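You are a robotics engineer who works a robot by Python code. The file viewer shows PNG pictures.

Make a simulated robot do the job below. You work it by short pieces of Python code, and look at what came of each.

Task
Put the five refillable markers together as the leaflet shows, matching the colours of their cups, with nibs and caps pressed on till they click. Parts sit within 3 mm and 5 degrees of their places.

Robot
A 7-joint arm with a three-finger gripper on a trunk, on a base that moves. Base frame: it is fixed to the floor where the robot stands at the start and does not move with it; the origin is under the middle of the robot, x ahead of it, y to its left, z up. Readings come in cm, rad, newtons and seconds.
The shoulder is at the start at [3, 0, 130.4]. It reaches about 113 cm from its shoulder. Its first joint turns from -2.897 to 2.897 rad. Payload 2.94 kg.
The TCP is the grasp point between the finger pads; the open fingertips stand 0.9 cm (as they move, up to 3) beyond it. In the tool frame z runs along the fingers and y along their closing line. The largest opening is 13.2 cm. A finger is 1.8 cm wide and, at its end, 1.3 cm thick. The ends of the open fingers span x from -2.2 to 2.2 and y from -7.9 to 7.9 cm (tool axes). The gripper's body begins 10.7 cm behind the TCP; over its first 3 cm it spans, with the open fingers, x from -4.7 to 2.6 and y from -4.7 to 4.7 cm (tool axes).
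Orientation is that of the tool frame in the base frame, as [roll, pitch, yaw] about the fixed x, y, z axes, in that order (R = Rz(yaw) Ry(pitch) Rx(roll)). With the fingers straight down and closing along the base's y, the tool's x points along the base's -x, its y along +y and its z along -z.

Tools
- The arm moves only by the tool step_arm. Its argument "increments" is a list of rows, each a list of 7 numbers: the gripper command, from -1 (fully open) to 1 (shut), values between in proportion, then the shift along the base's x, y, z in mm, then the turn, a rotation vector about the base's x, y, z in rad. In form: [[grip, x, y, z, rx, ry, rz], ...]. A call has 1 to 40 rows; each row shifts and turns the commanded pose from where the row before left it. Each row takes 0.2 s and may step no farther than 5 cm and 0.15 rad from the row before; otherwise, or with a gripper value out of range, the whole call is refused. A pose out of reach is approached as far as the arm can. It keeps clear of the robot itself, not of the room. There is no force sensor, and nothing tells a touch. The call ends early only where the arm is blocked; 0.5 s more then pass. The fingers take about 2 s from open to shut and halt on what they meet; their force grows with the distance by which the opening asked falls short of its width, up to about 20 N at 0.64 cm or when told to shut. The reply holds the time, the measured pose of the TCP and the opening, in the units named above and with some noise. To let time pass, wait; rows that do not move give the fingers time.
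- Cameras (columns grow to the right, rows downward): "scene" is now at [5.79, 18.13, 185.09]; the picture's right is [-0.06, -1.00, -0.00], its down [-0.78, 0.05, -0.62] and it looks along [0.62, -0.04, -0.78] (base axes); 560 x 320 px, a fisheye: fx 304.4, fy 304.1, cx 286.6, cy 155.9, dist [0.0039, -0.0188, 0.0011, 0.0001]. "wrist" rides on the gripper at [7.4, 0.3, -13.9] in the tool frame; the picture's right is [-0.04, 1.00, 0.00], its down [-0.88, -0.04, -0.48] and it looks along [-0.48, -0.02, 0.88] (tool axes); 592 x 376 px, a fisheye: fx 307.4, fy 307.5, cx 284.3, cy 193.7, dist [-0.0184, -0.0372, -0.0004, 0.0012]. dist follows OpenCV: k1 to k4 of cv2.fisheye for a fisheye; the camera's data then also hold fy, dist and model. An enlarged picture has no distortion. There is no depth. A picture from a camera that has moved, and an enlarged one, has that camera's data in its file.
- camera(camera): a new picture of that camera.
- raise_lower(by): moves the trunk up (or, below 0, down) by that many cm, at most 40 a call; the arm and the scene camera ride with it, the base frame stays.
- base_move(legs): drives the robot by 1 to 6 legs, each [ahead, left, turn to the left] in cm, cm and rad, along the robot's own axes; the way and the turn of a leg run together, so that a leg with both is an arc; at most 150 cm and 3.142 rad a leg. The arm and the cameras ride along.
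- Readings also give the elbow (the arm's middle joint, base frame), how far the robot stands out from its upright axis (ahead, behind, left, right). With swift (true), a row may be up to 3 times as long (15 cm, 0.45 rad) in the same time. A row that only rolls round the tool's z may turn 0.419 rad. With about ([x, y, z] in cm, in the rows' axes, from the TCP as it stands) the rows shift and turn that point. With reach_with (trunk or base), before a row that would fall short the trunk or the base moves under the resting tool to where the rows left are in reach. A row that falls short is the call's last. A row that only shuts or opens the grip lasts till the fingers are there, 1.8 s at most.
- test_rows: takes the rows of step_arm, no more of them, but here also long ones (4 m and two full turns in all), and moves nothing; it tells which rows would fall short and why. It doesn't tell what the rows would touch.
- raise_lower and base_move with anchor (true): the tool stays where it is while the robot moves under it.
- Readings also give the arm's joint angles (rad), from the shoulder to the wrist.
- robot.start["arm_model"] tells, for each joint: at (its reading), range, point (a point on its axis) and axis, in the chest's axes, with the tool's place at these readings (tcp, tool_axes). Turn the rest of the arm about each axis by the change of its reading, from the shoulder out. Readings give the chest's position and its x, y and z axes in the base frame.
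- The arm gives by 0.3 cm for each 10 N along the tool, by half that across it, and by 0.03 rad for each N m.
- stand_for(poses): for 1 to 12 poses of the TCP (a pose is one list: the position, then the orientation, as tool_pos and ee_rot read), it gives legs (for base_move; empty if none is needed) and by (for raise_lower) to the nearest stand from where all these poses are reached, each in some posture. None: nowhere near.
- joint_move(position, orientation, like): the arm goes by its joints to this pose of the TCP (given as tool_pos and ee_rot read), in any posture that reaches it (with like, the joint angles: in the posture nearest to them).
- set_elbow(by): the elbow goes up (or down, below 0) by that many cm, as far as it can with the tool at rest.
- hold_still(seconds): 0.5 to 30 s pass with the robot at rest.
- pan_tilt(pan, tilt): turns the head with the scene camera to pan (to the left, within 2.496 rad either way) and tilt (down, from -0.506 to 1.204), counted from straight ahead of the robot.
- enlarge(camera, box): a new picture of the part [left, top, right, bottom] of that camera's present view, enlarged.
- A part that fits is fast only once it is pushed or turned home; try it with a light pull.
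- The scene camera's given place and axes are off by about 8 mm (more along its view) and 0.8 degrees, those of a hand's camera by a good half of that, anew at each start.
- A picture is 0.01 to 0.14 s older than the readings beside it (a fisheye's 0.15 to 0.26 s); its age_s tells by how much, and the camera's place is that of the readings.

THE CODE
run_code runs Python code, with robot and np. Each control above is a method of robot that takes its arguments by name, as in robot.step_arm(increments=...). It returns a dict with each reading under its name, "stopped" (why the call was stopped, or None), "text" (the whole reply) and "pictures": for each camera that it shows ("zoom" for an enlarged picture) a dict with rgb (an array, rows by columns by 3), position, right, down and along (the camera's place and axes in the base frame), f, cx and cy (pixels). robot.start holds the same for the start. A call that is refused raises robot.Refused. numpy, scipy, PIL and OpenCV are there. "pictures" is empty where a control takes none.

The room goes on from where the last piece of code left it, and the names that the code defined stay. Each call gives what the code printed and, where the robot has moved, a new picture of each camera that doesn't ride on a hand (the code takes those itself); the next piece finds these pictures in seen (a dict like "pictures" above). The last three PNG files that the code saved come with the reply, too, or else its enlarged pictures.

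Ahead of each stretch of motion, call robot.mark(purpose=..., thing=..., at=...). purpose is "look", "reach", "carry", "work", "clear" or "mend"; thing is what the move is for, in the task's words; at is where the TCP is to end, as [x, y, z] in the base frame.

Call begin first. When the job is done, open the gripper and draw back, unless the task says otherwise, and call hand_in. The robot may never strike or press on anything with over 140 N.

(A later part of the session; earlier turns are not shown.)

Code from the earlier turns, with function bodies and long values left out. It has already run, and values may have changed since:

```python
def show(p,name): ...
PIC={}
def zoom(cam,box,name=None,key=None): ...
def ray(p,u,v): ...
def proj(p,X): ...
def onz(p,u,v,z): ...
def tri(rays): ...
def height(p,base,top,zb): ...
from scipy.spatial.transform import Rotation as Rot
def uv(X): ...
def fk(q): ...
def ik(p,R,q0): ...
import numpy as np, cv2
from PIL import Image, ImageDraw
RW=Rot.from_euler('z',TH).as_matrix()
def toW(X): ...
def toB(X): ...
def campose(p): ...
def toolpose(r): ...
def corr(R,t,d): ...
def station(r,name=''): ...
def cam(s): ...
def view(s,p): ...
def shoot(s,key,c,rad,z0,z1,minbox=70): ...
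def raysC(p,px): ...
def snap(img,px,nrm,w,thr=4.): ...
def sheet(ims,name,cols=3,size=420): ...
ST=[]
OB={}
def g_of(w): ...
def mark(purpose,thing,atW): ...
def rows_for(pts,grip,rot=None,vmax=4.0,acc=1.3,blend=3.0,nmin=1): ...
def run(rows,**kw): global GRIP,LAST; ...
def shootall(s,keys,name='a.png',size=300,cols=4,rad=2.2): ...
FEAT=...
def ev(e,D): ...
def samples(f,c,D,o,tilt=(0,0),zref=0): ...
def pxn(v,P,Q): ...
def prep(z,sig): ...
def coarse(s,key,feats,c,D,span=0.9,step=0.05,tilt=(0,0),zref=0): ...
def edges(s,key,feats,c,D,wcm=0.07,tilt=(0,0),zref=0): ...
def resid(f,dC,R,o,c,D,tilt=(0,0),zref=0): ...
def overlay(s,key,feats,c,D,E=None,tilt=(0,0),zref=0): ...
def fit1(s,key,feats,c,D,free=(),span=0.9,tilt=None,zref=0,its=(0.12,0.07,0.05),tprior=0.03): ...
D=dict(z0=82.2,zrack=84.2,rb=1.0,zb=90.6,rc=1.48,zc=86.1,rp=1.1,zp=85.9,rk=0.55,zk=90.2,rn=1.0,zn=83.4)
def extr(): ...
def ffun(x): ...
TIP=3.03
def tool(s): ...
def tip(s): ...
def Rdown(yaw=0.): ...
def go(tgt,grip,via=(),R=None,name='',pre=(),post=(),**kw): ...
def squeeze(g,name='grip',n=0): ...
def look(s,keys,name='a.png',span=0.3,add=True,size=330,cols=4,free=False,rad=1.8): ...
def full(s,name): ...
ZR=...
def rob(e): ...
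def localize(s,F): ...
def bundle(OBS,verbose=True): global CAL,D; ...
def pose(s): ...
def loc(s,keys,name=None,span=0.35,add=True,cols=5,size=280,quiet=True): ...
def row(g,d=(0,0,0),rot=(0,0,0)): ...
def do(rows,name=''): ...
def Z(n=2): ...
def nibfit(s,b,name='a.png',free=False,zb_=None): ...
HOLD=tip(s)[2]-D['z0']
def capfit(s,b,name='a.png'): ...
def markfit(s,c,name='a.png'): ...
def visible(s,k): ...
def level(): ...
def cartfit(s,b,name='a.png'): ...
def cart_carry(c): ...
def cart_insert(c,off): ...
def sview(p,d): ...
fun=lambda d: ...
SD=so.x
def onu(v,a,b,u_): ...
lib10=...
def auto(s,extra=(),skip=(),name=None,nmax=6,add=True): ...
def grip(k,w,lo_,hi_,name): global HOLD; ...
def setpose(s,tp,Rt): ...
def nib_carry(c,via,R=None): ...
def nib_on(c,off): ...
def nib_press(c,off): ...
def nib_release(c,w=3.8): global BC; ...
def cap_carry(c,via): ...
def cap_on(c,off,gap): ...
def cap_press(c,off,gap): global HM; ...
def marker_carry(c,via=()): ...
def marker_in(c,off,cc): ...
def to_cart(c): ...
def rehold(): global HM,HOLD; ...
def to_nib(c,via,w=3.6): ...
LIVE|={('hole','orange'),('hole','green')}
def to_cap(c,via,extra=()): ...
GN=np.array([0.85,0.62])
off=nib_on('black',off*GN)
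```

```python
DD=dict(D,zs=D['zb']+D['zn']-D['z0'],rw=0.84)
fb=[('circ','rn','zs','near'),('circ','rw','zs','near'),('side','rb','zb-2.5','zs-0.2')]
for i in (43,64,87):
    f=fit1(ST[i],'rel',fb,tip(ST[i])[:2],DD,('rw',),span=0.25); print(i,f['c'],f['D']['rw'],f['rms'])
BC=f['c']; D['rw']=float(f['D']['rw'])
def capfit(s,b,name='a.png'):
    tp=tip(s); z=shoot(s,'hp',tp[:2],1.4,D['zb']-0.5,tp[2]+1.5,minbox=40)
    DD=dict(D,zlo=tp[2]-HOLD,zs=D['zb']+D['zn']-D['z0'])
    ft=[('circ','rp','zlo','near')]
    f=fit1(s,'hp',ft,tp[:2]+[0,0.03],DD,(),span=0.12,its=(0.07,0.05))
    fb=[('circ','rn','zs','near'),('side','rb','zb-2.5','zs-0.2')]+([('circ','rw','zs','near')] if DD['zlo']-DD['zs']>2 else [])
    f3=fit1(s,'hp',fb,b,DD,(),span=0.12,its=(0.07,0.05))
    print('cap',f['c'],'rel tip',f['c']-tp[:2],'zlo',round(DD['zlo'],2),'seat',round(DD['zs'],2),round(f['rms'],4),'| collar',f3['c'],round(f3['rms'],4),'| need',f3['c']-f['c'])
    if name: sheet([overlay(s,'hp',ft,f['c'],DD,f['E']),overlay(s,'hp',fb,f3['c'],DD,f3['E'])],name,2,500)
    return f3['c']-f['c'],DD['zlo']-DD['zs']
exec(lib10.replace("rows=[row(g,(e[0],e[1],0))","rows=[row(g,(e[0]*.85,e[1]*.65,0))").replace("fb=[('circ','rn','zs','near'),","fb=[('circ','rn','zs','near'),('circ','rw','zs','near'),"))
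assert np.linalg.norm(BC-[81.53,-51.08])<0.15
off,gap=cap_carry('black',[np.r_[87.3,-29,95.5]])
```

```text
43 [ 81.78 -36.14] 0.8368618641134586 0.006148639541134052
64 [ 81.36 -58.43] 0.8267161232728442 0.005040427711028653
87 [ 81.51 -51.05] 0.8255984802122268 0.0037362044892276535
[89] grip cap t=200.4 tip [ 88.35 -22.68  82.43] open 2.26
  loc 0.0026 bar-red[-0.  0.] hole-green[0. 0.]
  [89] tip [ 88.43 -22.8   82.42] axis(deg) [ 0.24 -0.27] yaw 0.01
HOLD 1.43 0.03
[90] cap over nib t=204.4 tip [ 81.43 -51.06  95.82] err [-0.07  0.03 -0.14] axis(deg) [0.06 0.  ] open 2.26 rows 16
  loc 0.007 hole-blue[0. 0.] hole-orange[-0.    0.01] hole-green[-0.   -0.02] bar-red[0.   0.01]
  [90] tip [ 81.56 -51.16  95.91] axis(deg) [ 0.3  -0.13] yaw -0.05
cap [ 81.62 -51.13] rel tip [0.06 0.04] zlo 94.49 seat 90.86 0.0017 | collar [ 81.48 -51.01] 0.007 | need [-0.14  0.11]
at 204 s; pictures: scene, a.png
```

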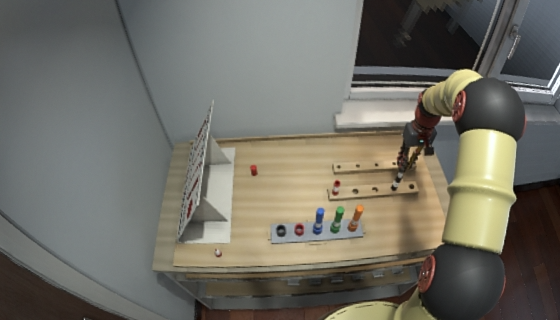

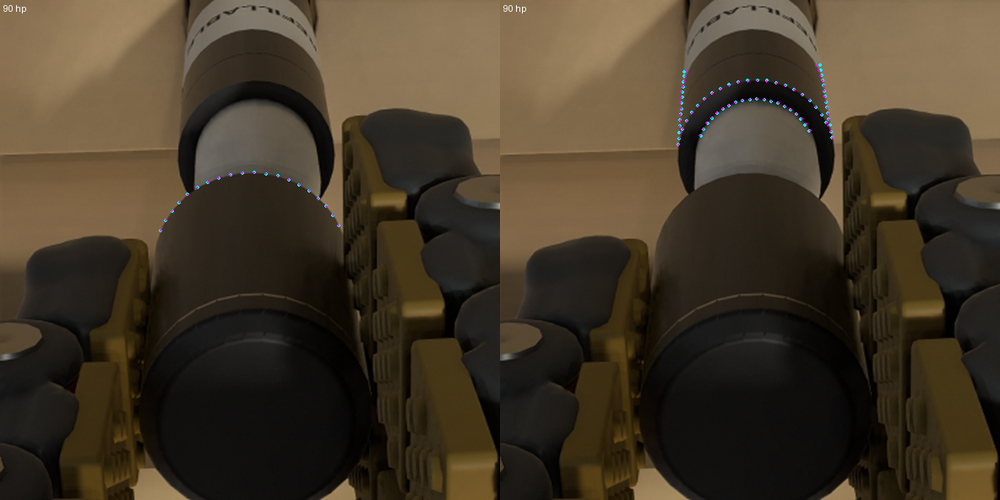

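```python
off,gap=cap_on('black',off*GN,gap)
cap_press('black',off*GN,gap)
```

```text
[91] cap on t=206.1 tip [ 81.5  -51.05  92.96] open 2.26
  loc 0.007 hole-blue[0. 0.] hole-green[-0.02 -0.03] bar-red[0.   0.01]
  [91] tip [ 81.47 -51.03  92.95] axis(deg) [0.18 0.  ] yaw 0.02
cap [ 81.38 -51.04] rel tip [-0.08 -0.01] zlo 91.52 seat 90.86 0.015 | collar [ 81.5  -51.05] 0.0038 | need [ 0.12 -0.  ]
[92] cap press t=207.8 tip [ 81.77 -51.04  92.27] open 2.26
  loc 0.0083 hole-blue[0.01 0.01] hole-orange[-0.01 -0.01] hole-green[-0.01 -0.02] bar-red[0.01 0.01]
  [92] tip [ 81.68 -51.02  92.29] axis(deg) [ 0.15 -0.16] yaw 0.05
gap -0.0
[93] cap pull t=209.1 tip [ 81.59 -51.06  93.06] open 2.26
  loc 0.0079 hole-blue[0.01 0.01] hole-orange[-0.01 -0.01] hole-green[-0.01 -0.02] bar-red[0.01 0.01]
  [93] tip [ 81.58 -50.97  93.09] axis(deg) [0.14 0.  ] yaw 0.02
lifted 0.8
at 209 s; pictures: scene, a.png, b.png
```

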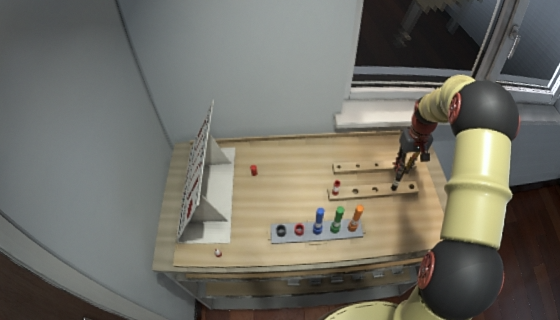

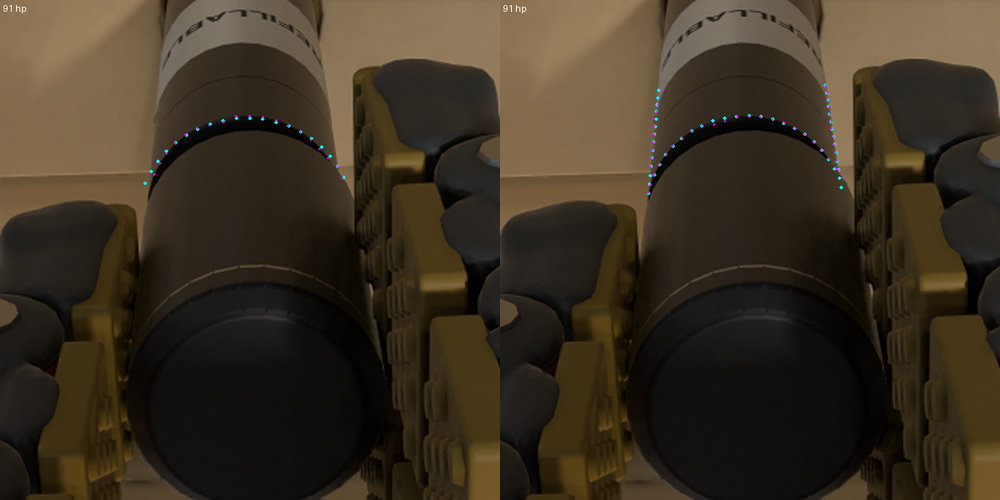

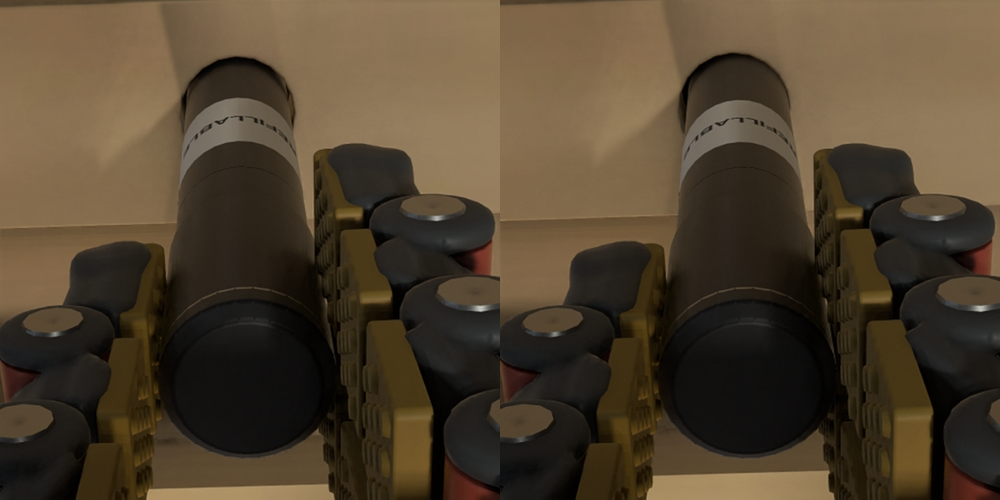

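```python
rehold(); LIVE.add(('hole','black')); OB['hole','black']=OB['bar','black'].copy()
off,cc=marker_carry('black',[np.r_[75.3,-40,98.6],np.r_[74.3,-16,98.6]])
```

```text
HM 11.328035495053943 HOLD 1.4429186004794907
[94] marker over cup t=214.1 tip [67.97 -8.51 97.42] err [-0.   -0.06 -0.  ] axis(deg) [ 0.16 -0.06] open 2.26 rows 21
  loc 0.0054 cup-red[ 0. -0.] nib-red![-0.01 -0.17] bar-red[ 0.01 -0.01] hole-green[-0.01  0.01] hole-orange[-0.    0.01] hole-black[-0.   -0.01]
  [94] tip [67.95 -8.41 97.4 ] axis(deg) [ 0.28 -0.18] yaw 0.05
foot [67.9  -8.42] rel tip [-0.05 -0.01] tilt deg [0.55 0.26] zlo 86.08 0.0047 | cup [67.96 -8.43] [ 0.01 -0.02] 0.0015 | need [ 0.05 -0.01]
at 214 s; pictures: scene, a.png
```

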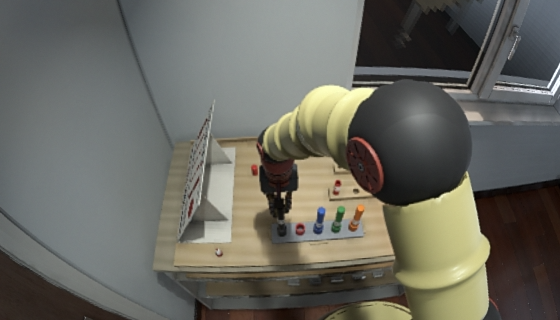

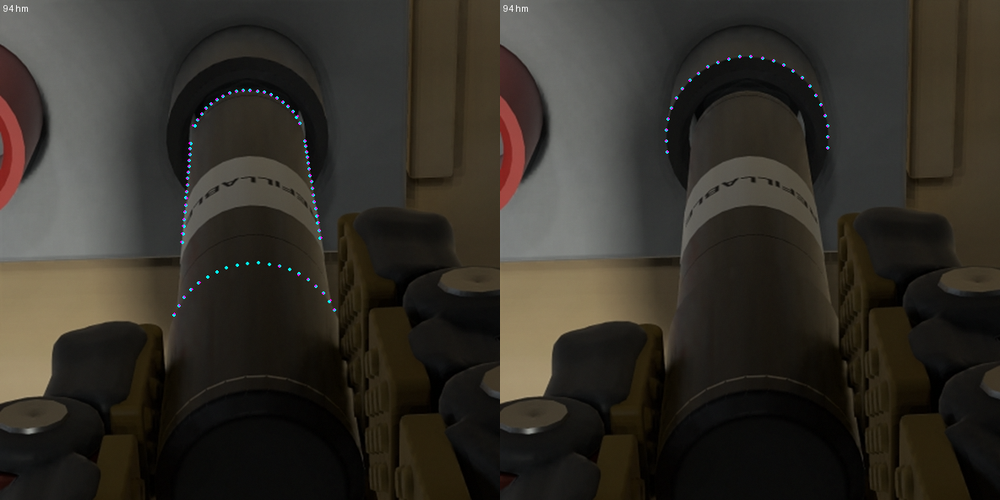

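```python
marker_in('black',(off-[0.04,0])*GN,cc)
to_cart('red')
```

```text
[95] marker in t=216.4 tip [68.06 -8.5  93.65] open 2.26
  loc 0.0085 cup-red[0.02 0.  ] nib-red[-0.01 -0.  ] bar-red[ 0.07 -0.05] hole-green[-0.01  0.  ] hole-orange[-0.02  0.  ]
  [95] tip [67.95 -8.56 93.61] axis(deg) [0.17 0.04] yaw 0.02
foot above floor 0.07
[96] release marker t=217.4 tip [68.05 -8.49 93.69] open 3.37
  loc 0.0089 cup-red[0.02 0.  ] nib-red[-0.01 -0.  ] bar-red[ 0.06 -0.05] hole-green[-0.01  0.  ] hole-orange[-0.01  0.  ]
  [96] tip [67.95 -8.55 93.64] axis(deg) [ 0.11 -0.  ] yaw 0.01
[97] at cart t=223.1 tip [ 92.4  -61.69  88.63] err [-0.03 -0.02 -0.05] axis(deg) [0.1  0.06] open 3.37 rows 24
  loc 0.0054 cart-red[-0.  0.] hole-orange[-0.  0.]
  [97] tip [ 92.5  -61.66  88.6 ] axis(deg) [0.28 0.02] yaw -0.01
[-0.06  0.03] -1.5827470692709085
at 223 s; pictures: scene, b.png, c.png
```

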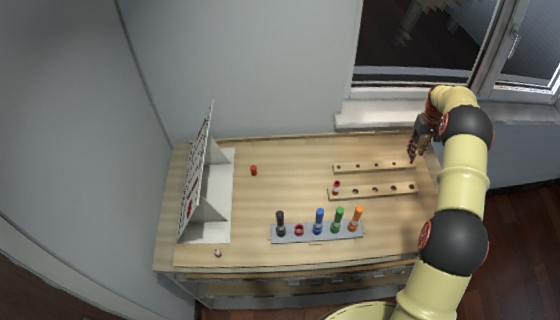

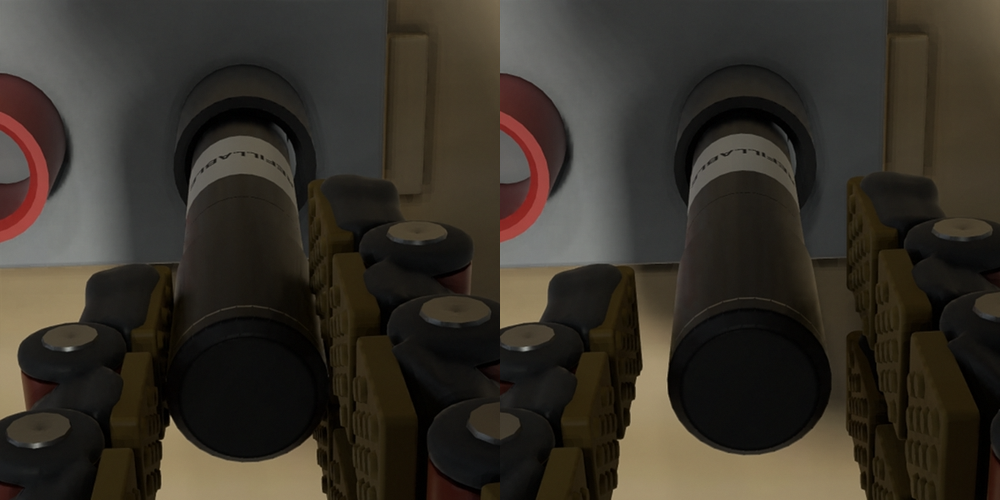

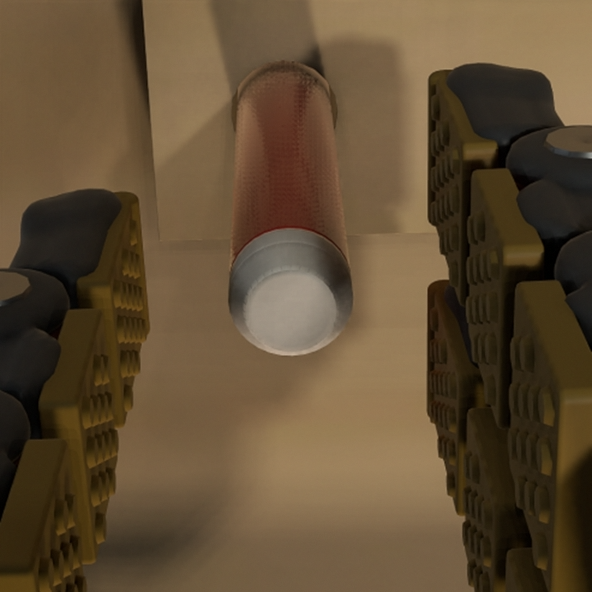

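```python
off=cart_carry('red')
```

```text
[98] grip cart t=224.5 tip [ 92.49 -61.59  88.58] open 1.28
  loc 0.0046 hole-orange[-0. -0.]
  [98] tip [ 92.53 -61.57  88.59] axis(deg) [-0.01  0.25] yaw 0.04
HOLD 7.62 0.0
[99] cart over barrel t=228.8 tip [ 81.73 -28.61  98.05] err [-0.04 -0.02  0.06] axis(deg) [0.15 0.02] open 1.28 rows 17
  loc 0.0042 hole-green[-0.01 -0.02] hole-orange[-0.  0.] hole-black[0.01 0.  ] hole-blue[-0. -0.] cap-red[0. 0.]
  [99] tip [ 81.76 -28.53  98.07] axis(deg) [ 0.17 -0.02] yaw 0.03
end [ 81.72 -28.53] rel tip [-0.04 -0.  ] tilt [0.39 0.31] 0.0077 | barrel [ 81.78 -28.56] [ 0.01 -0.01] 0.0012 | need [ 0.06 -0.02]
at 229 s; pictures: scene, a.png
```

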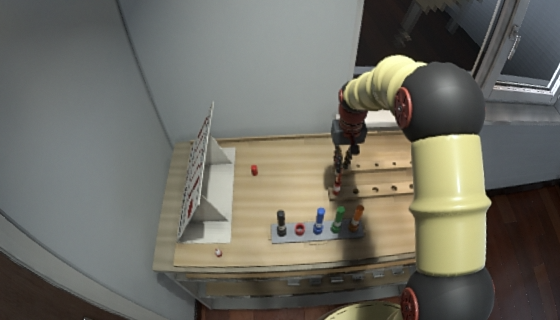

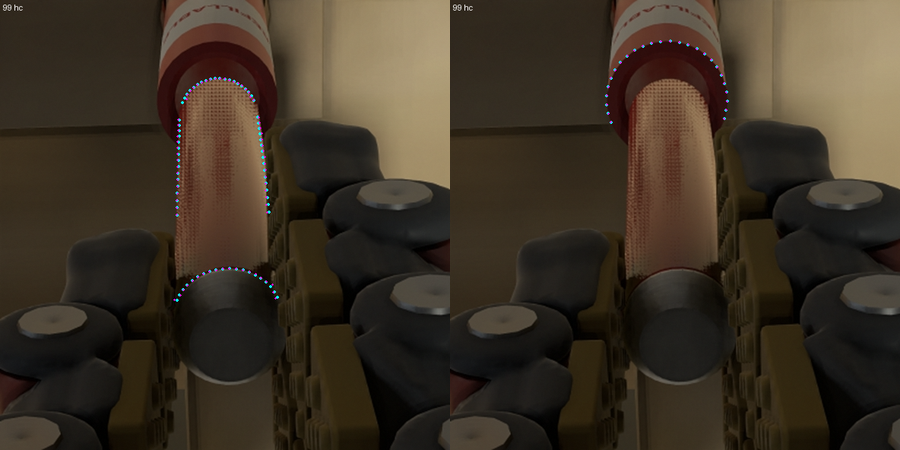

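```python
BC=cart_insert('red',off*GN)
p=PIC['s0hand']; vh=sview(p,SD)
Rt=RW.T@np.diag([-1.,1,-1]); tt=toW([36.42,-38.6,109.39])
q=dict(vh); im=Image.fromarray(p['rgb'][180:380,30:300]).resize((1080,800),Image.LANCZOS); dr=ImageDraw.Draw(im)
def P_(x): return tuple((proj(vh,tt+Rt@np.array(x))-[30,180])*4)
for y,col in ((4.7,(0,255,255)),):
    L=[[-4.7,y,-10.7],[2.6,y,-10.7],[2.6,y,-13.7],[-4.7,y,-13.7],[-4.7,y,-10.7]]; dr.line([P_(x) for x in L],fill=col,width=2)
dr.line([P_([-4.7,4.7,-13.7]),P_([-4.7,4.7,-17.5]),P_([-4.7,-4.7,-17.5])],fill=(255,255,0),width=1)
for x in ([2.2,6.6,.9],[-2.2,6.6,.9],[.9,-6.6,.9],[7.6,.1,-14.5]):
    a,b=P_(x); dr.ellipse([a-4,b-4,a+4,b+4],fill=(255,0,255))
im=im.point(lambda v:int(255*(v/255)**0.6)); im.save('b.png')
zoom('scene',[320,90,385,175],'c.png');
```

```text
[100] cart in t=231.2 tip [ 81.91 -28.7   89.74] open 1.28
  loc 0.0056 hole-green[ 0. -0.] hole-orange[-0.    0.01] hole-black[-0. -0.] cap-red![0.15 0.12]
  [100] tip [ 81.82 -28.68  89.72] axis(deg) [0.   0.06] yaw 0.04
[101] release cart t=232.2 tip [ 81.91 -28.71  89.77] open 3.59
  loc 0.0052 hole-green[ 0. -0.] hole-orange[-0.    0.01] hole-black[-0. -0.] cap-red[0. 0.]
  [101] tip [ 81.81 -28.71  89.77] axis(deg) [-0.06 -0.05] yaw 0.02
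barrel [ 81.8  -28.61] [ 0.03 -0.06] 0.0010469976629612291
at 232 s; pictures: scene, a.png, b.png, c.png
```

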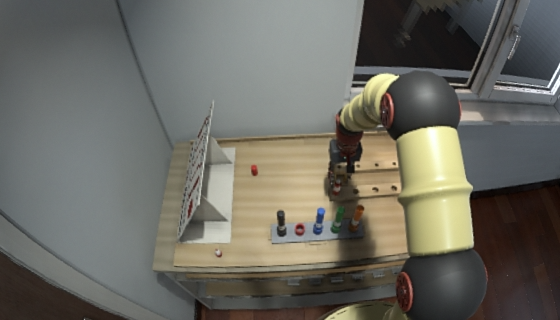

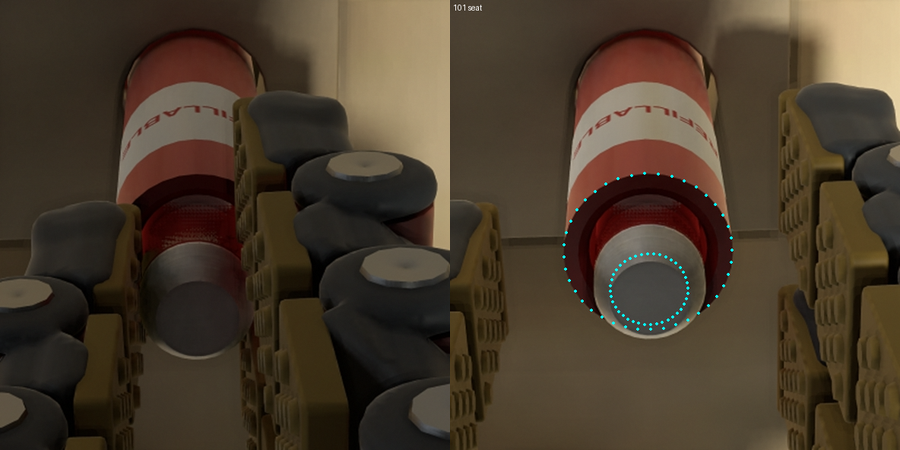

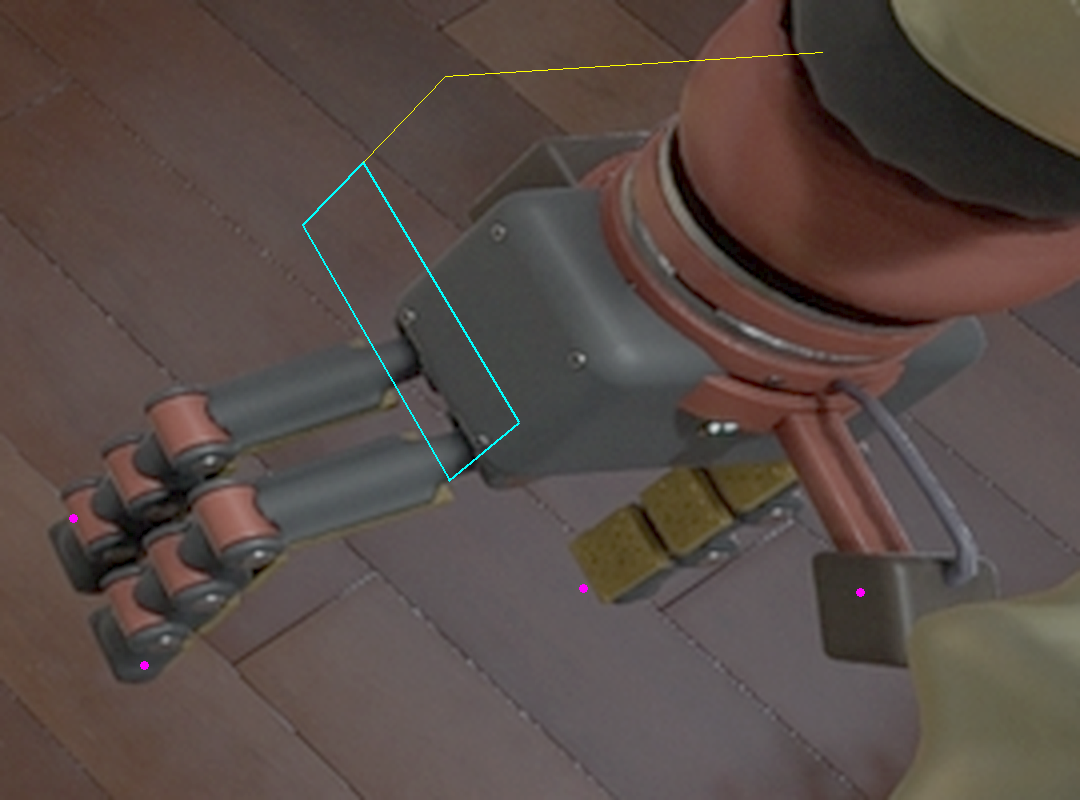

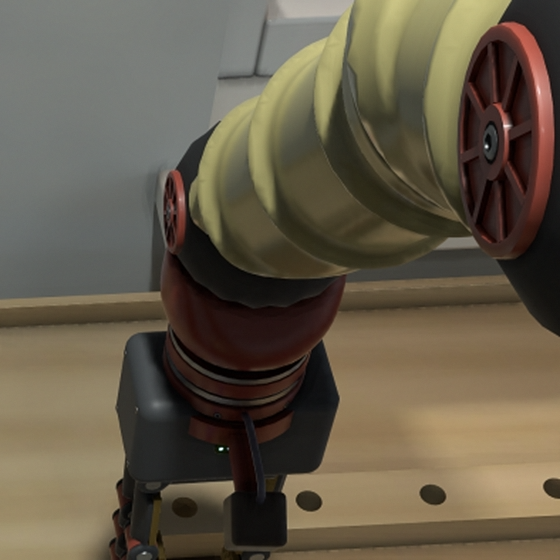

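```python
th=np.radians(5); RT=Rot.from_rotvec([0,-th,0]).as_matrix()@Rdown(); ax=RT[:,2]; print(ax)
p0=tip(ST[-1]); k=('nib','red'); GP=np.r_[OB[k]+[0.04,-0.03],D['z0']+0.5]; tg=GP-ax*5.3
mark('reach','red nib',tg-ax*TIP)
s=go(tg,GRIP,via=[p0+[0,0,5],np.r_[74,-16,99.5],np.r_[65,-2,99],np.r_[59.8,9,90]],name='over red nib',post=Z(3),blend=4,acc=0.9,R=RT)
F=look(s,[k],'a.png',span=0.5,size=450,add=False); full(s,'b.png'); zoom('scene',[150,150,290,290],'c.png');
```

```text
[ 0.09  0.   -1.  ]
[102] over red nib t=236.7 tip [61.08 12.87 86.4 ] err [-0.04  0.05 -0.36] axis(deg) [ 5.29 -0.2 ] open 3.59 rows 22
('nib', 'red') [61.58 12.82] d [ 0.03 -0.02] rms 0.0025 49
at 237 s; pictures: scene, a.png, b.png, c.png
```

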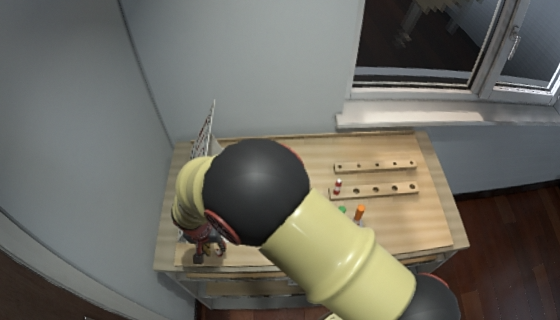

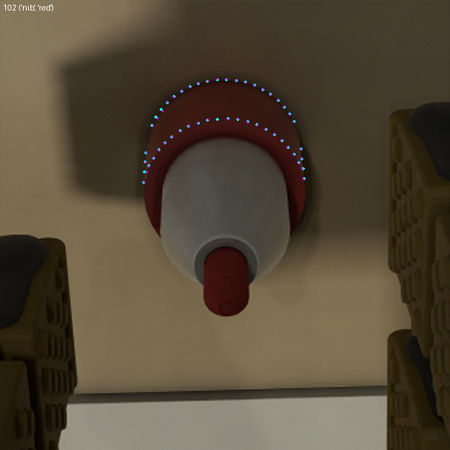

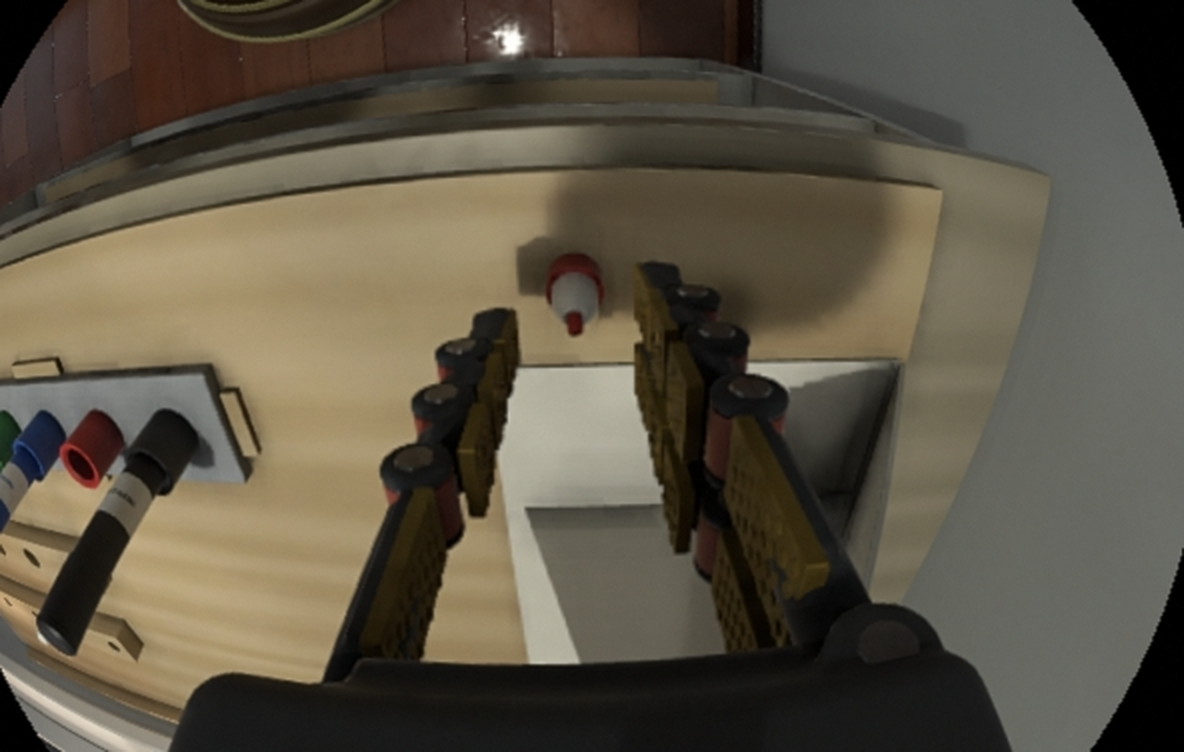

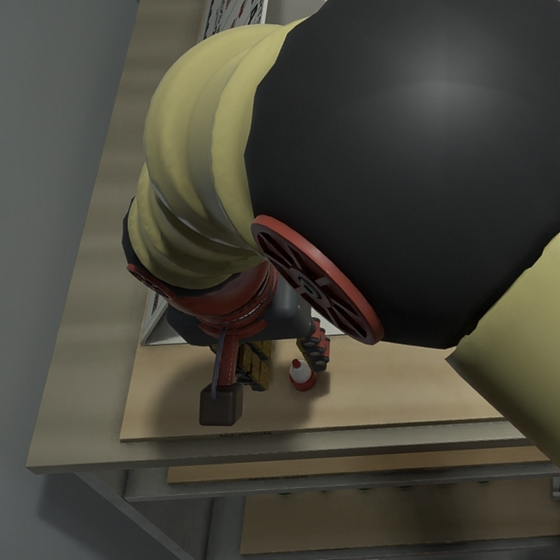

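```python
s=ST[-1]; loc(s,[('nib','red'),('cup','red')],'a.png',add=False); print(s['tt'],tool(s)[1],LAST['text'])
v=view(s,s['full']); print('leaflet foot',onz(v,901/2,360/2,D['z0']+.2))
```

```text
loc None nib-red![ 0.03 -0.02] cup-red![-0.09  0.38]
  [102] tip [61.08 12.87 86.4 ] axis(deg) [ 5.29 -0.2 ] yaw 0.12
[60.73 12.97 89.55] [60.8  12.88 89.42] time: 236.7
tool_pos: [49.57, 37.4, 89.55]
ee_rot: [-3.139, 0.093, -2.704]
opening: 3.59
joint angles: [-0.853, 0.311, 0.712, 1.578, -0.155, 0.482, 0.988]
elbow: [40.27, 11.85, 149.86]
joints allow a turn about the tool's z of: [1.92, -4.014]
trunk travel left (down, up): [-26.8, 27.2]
robot x, y, heading: [29.61, -16.28, 0.434]
stands out: [44.5, 30.0, 47.0, 27.0]
chest position: [30.02, -15.68, 120.48]
chest axes: [[0.9065, 0.4222, -0.0034], [-0.4222, 0.9065, -0.0041], [0.0013, 0.0052, 1.0]]
head pan, tilt: [-0.063, 0.892]
leaflet foot [65.67 27.99 81.18]
at 237 s; pictures: a.png
```

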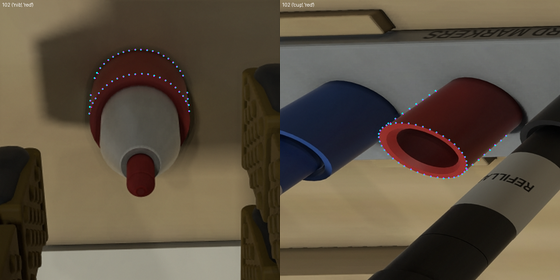

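```python
s=ST[-1]
F={k:fit1(s,k,FEAT[k[0]],OB[k],D,(),span=0.6) for k in [('nib','red'),('cup','red')]}
print({k:(f['c']-OB[k],round(f['rms'],4)) for k,f in F.items()})
print(localize(s,F),s['d']); pose(s)
F={k:fit1(s,k,FEAT[k[0]],OB[k],D,(),span=0) for k in F}; print({k:(f['c']-OB[k],round(f['rms'],4)) for k,f in F.items()})
```

```text
{('nib', 'red'): (array([ 0.03, -0.02]), 0.0028), ('cup', 'red'): (array([-0.09,  0.38]), 0.012)}
0.004985500180292003 [ 0.11 -0.01 -0.18 -0.   -0.   -0.  ]
  [102] tip [60.99 12.9  86.55] axis(deg) [ 5.32 -0.41] yaw 0.02
{('nib', 'red'): (array([ 0., -0.]), 0.0025), ('cup', 'red'): (array([-0.  ,  0.01]), 0.0057)}
at 237 s; pictures: none, as the robot has not moved
```

```python
mark('reach','red nib',GP-ax*TIP)
s=go(GP+[0,0.02,0.05],GRIP,name='at red nib',vmax=1.6,acc=0.7,post=Z(3))
def loc2(s,keys):
    F={}
    for k in keys:
        shoot(s,k,OB[k],2.1,*ZR[k[0]],minbox=50); F[k]=fit1(s,k,FEAT[k[0]],OB[k],D,(),span=0.5)
    print({k:(f['c']-OB[k],round(f['rms'],4)) for k,f in F.items()}); localize(s,F); pose(s)
    F={k:fit1(s,k,FEAT[k[0]],OB[k],D,(),span=0) for k in F}; print({k:(f['c']-OB[k],round(f['rms'],4)) for k,f in F.items()})
    sheet([overlay(s,k,FEAT[k[0]],f['c'],D,f['E']) for k,f in F.items()],'a.png',2,450)
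loc2(s,[('nib','red'),('cup','red')]); print(GP-tip(s),s['tt']); s['z']['pre']=zoom('wrist',[235,120,345,230],'b.png')
```

```text
[103] at red nib t=238.6 tip [61.72 12.68 81.51] err [ 0.13 -0.16 -0.02] axis(deg) [ 5.29 -0.22] open 3.59 rows 9
{('nib', 'red'): (array([ 0.05, -0.11]), 0.0018), ('cup', 'red'): (array([0.  , 0.14]), 0.0047)}
  [103] tip [61.63 12.78 81.6 ] axis(deg) [ 5.3  -0.27] yaw 0.04
{('nib', 'red'): (array([ 0., -0.]), 0.0024), ('cup', 'red'): (array([-0.  ,  0.01]), 0.0043)}
[-0.04  0.03 -0.12] [61.58 12.86 84.58]
at 239 s; pictures: scene, a.png, b.png
```

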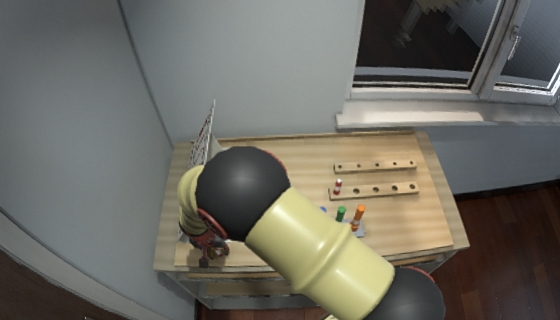

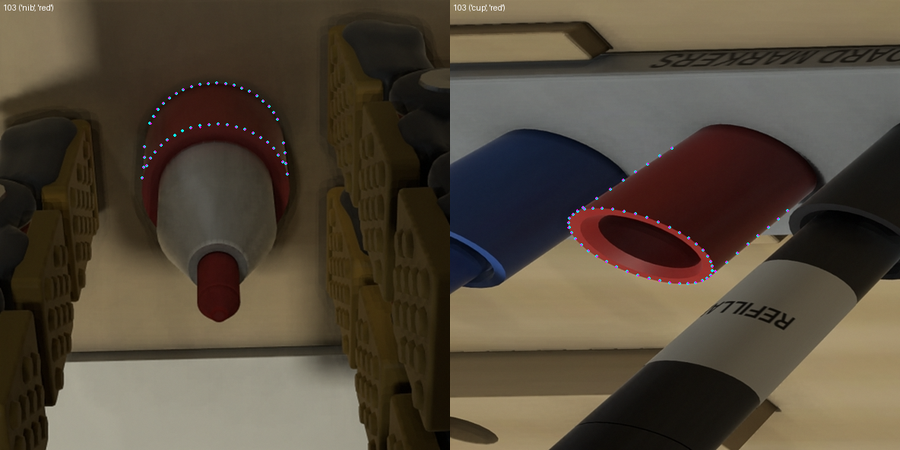

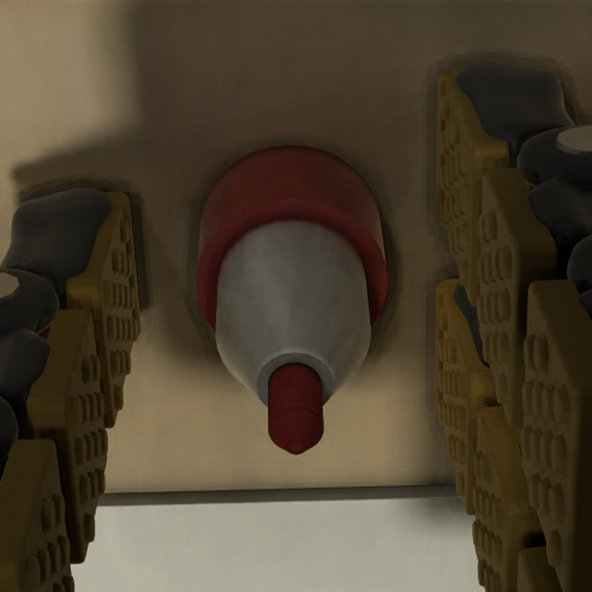

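```python
pre=ST[-1]; p=tip(pre); R0=tool(pre)[0]; g=g_of(1.3)
s=do([row(g,(-0.03,0,-0.12))]+[row(g)]*5,'grip red nib'); LIVE.discard(('nib','red'))
s['z']['pre']=zoom('wrist',[235,120,345,230]); setpose(s,p+[-0.03,0,-0.12],R0)
NB=[('circ','rn','zl','near'),('circ','rn','zl+hn','near'),('circ','rw','zl+hn','near'),('circ','rt','zl+ht','near'),('circ','rf','zl+ht','near'),('side','rf','zl+ht+0.1','zl+ht+0.7')]
DN_=dict(D,zl=D['z0'],hn=D['zn']-D['z0'],rt=0.42,ht=3.55,rf=0.27)
f=fit1(pre,'pre',NB,OB['nib','red'],DN_,('rt','ht','rf'),span=0,its=(0.12,0.07,0.05)); print(f['c'],[f['D'][x] for x in ('rt','ht','rf')],f['rms']); DN_=f['D']
f2=fit1(s,'pre',NB,f['c'],DN_,(),span=0.1,tilt=(0,0),zref=D['z0'],tprior=0.2); print(f2['c'],np.degrees(f2['tilt']),f2['rms'])
sheet([overlay(pre,'pre',NB,f['c'],DN_,f['E']),overlay(s,'pre',NB,f2['c'],DN_,f2['E'],f2['tilt'],D['z0'])],'a.png',2,592)
```

```text
[104] grip red nib t=240.3 tip [61.67 12.96 81.45] open 2.1
[61.54 12.84] [np.float64(0.2786446037181395), np.float64(3.5083482121449925), np.float64(0.2789671854243611)] 0.0014192392193552172
[61.52 12.79] [-0.21  0.88] 0.0015362080073027657
at 240 s; pictures: scene, a.png
```

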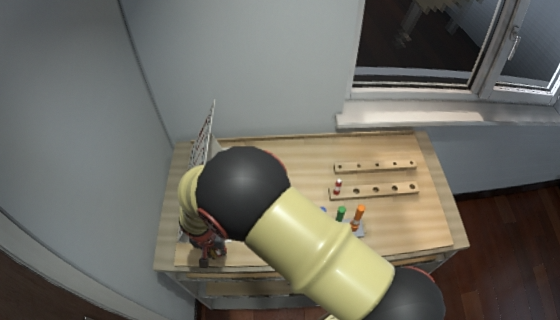

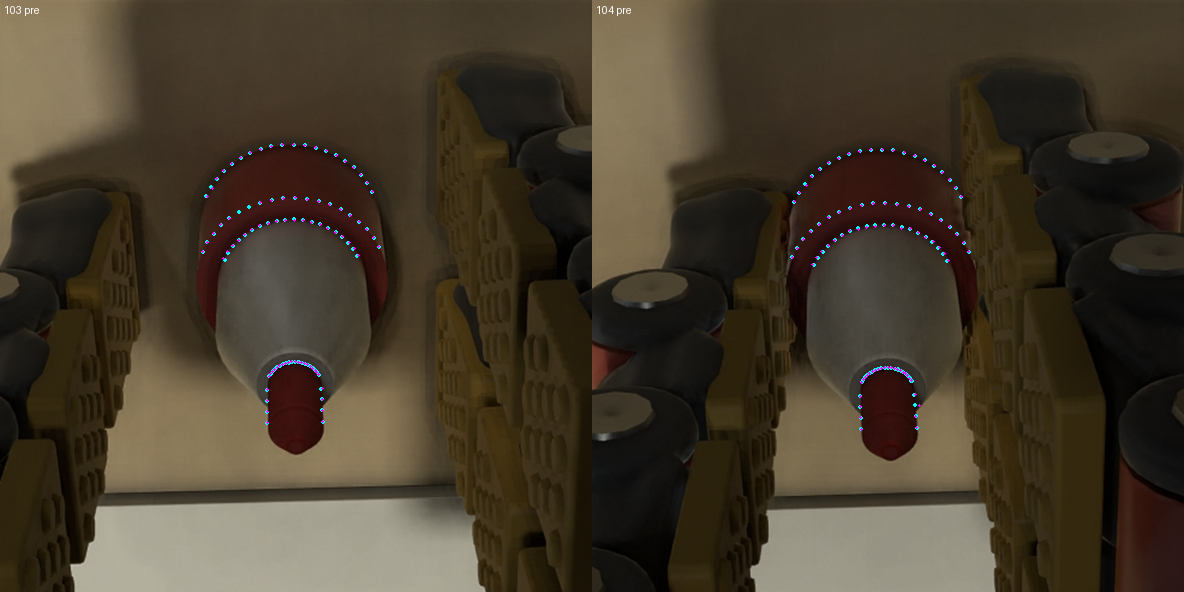

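```python
p0=tip(ST[-1]); HOLD=p0[2]-D['z0']; rel=f2['c']-p0[:2]; print(HOLD,rel)
tg=np.r_[BC-rel,D['zb']+1.13+HOLD+0.6]
mark('carry','red nib',tg-ax*TIP)
s=go(tg,GRIP,via=[p0-ax*4,np.r_[59.5,8.5,90],np.r_[65,-1.5,99.3],np.r_[74,-16,99.5],tg+[-0.6,1,4]],name='nib over barrel',post=Z(3),blend=3,acc=0.9)
auto(s); off=nibfit(s,BC)
tp=tip(s); s['z']['pre']=zoom('wrist',[235,110,345,230]); DH=dict(DN_,zl=tp[2]-HOLD)
f2=fit1(s,'pre',NB,tp[:2]+rel,DH,(),span=0.1,tilt=(0,0),zref=DH['zl'],tprior=0.2); print(f2['c'],np.degrees(f2['tilt']),f2['rms'])
sheet([overlay(s,'pre',NB,f2['c'],DH,f2['E'],f2['tilt'],DH['zl'])],'b.png',1,592)
```

```text
0.5010722208738088 [-0.08  0.01]
[105] nib over barrel t=244.8 tip [ 82.06 -28.5   91.81] err [0.18 0.12 0.11] axis(deg) [5.28 0.07] open 2.1 rows 22
  loc 0.0033 hole-green[-0. -0.] hole-orange[-0.    0.01] hole-black[ 0. -0.] hole-blue[ 0.   -0.01] cap-red[0. 0.]
  [105] tip [ 81.99 -28.58  91.72] axis(deg) [5.1  0.19] yaw 0.12
nib [ 81.92 -28.55] rel tip [-0.07  0.03] zlo 91.22 0.0033 | barrel [ 81.79 -28.61] 0.0031 | need [-0.13 -0.05]
[ 81.95 -28.56] [-2.4   0.52] 0.013664667927052825
at 245 s; pictures: scene, a.png, b.png
```

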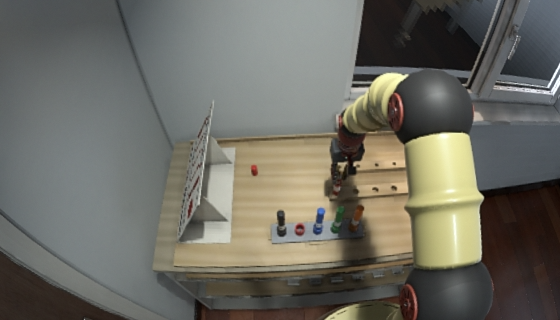

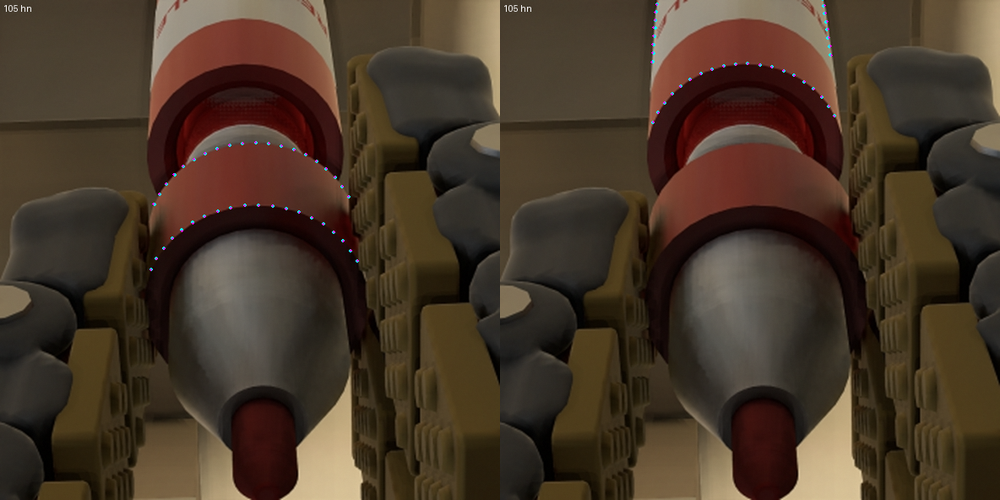

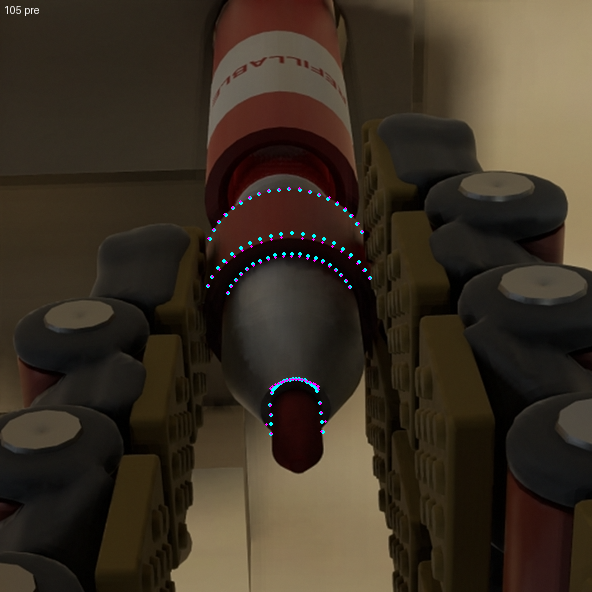

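```python
s=ST[-1]; a=zoom('wrist',[235,120,345,230]); sheet([ST[104]['z']['pre']['rgb'],a['rgb']],'a.png',2,592)
f=fit1(s,'hn',[('circ','rk2','zw',np.linspace(-0.7,0.7,16))],BC,dict(D,zw=D['zk']+0.4),(),span=0.15); print('white rim if 0.4 up',f['c']-BC,f['rms'])
f=fit1(ST[83],'hn',[('circ','rk2','zw',np.linspace(-0.5,0.7,16))],[81.49,-51.08],dict(D,zw=D['zk']+0.4),(),span=0.15); print('black',f['c']-[81.49,-51.08],f['rms'])
f=fit1(ST[14],'hn',[('circ','rk2','zw',np.linspace(-0.7,0.7,16))],[81.58,-43.56],dict(D,zw=D['zk']+0.4),(),span=0.15); print('orange',f['c']-[81.58,-43.56],f['rms'])
```

```text
white rim if 0.4 up [0.12 0.01] 0.0012037581095403428
black [-0.02 -0.03] 0.006266574051501481
orange [0.   0.06] 0.0012074232667681067
at 245 s; pictures: a.png
```

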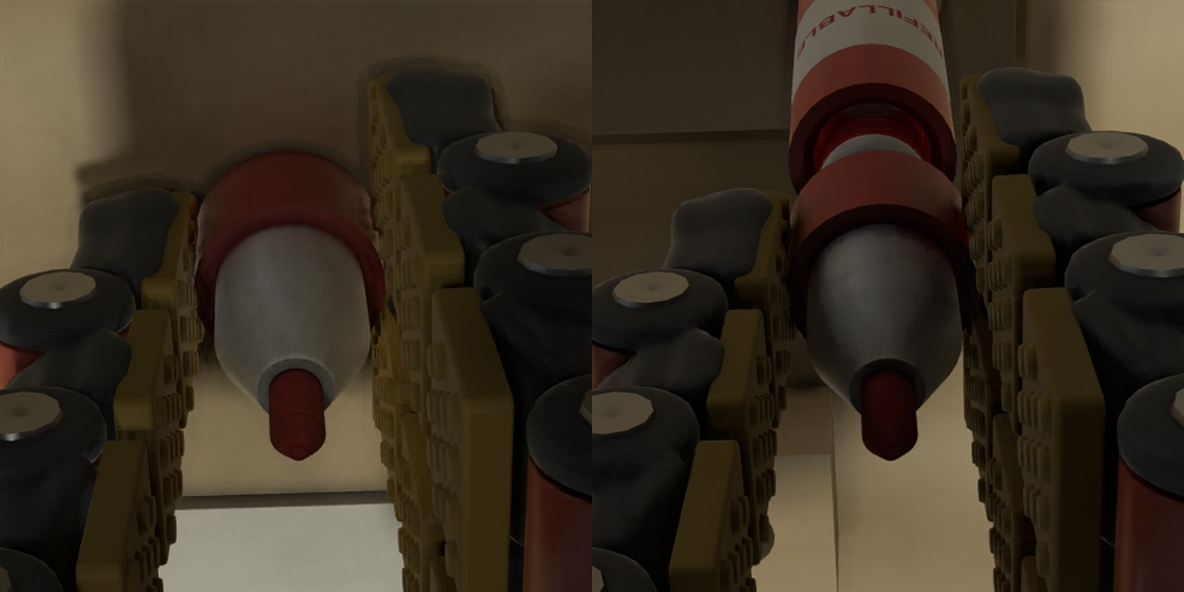

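```python
off=nib_on('red',(off+[0.03,0])*GN)
```

```text
[106] nib on t=246.1 tip [ 81.82 -28.8   90.62] open 2.1
  loc 0.0031 hole-green[-0.01 -0.01] hole-orange[-0.  0.] hole-black[0. 0.] hole-blue[ 0. -0.] cap-red[0. 0.]
  [106] tip [ 81.8  -28.63  90.57] axis(deg) [5.16 0.21] yaw 0.14
nib [ 81.73 -28.6 ] rel tip [-0.07  0.02] zlo 90.07 0.0035 | barrel [ 81.77 -28.62] 0.0029 | need [ 0.04 -0.02]
at 246 s; pictures: scene, a.png
```

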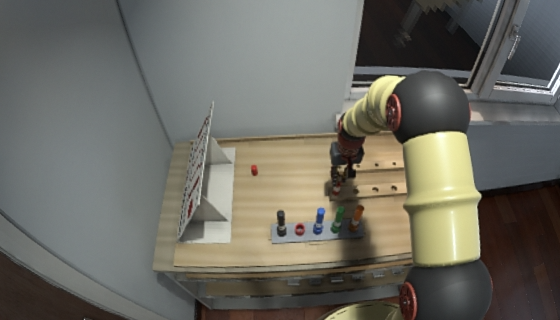

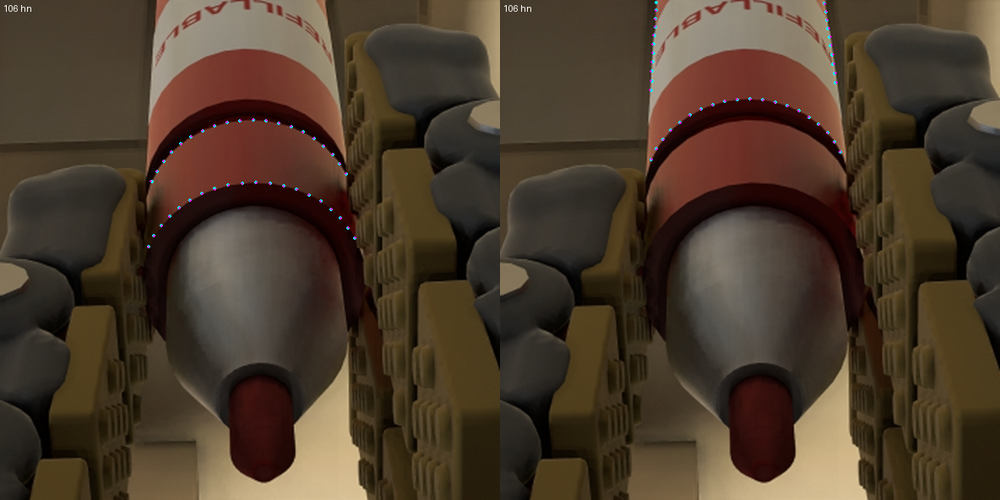

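```python
nib_press('red',np.array([0.0,-0.01]))
```

```text
[107] nib press t=247.8 tip [ 82.08 -28.61  89.95] open 2.1
  loc 0.0028 hole-green[-0. -0.] hole-orange[-0.    0.01] hole-black[ 0. -0.] cap-red[0. 0.]
  [107] tip [ 82.05 -28.64  89.97] axis(deg) [5.46 0.23] yaw 0.12
gap -0.0
[108] nib pull t=249.1 tip [ 81.89 -28.62  90.47] open 2.1
  loc 0.0034 hole-green[-0. -0.] hole-orange[0.   0.01] hole-black[-0. -0.] cap-red[0. 0.]
  [108] tip [ 81.86 -28.68  90.53] axis(deg) [5.17 0.16] yaw 0.14
lifted 0.56
at 249 s; pictures: scene, b.png
```

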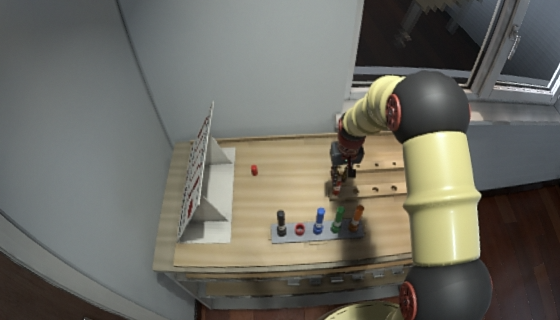

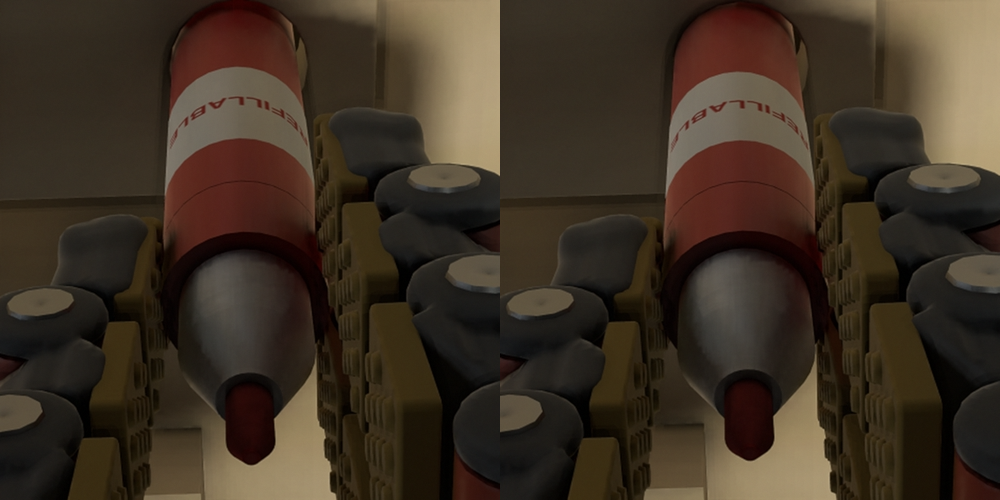

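```python
im=nib_release('red',3.8)
to_cap('red',[np.r_[87,-16,95.5]])
```

```text
[109] release nib t=250.8 tip [ 81.83 -28.69  90.  ] open 3.8
  loc 0.0032 hole-green[-0.   -0.01] hole-orange[-0.    0.01] hole-black[ 0. -0.] cap-red[0. 0.]
  [109] tip [ 81.79 -28.7   90.  ] axis(deg) [5.14 0.15] yaw 0.13
collar [ 81.7  -28.64] [-0.1  -0.03] 0.0084
[110] at cap t=254.7 tip [93.85  0.45 82.27] err [ 0.04 -0.02 -0.1 ] axis(deg) [ 0.24 -0.31] open 3.8 rows 19
  loc 0.0051 cap-red[-0. -0.]
  [110] tip [93.93  0.51 82.32] axis(deg) [ 0.35 -0.26] yaw -0.05
[-0.12 -0.02] 1.3429770011398148
at 255 s; pictures: scene, a.png, b.png
```

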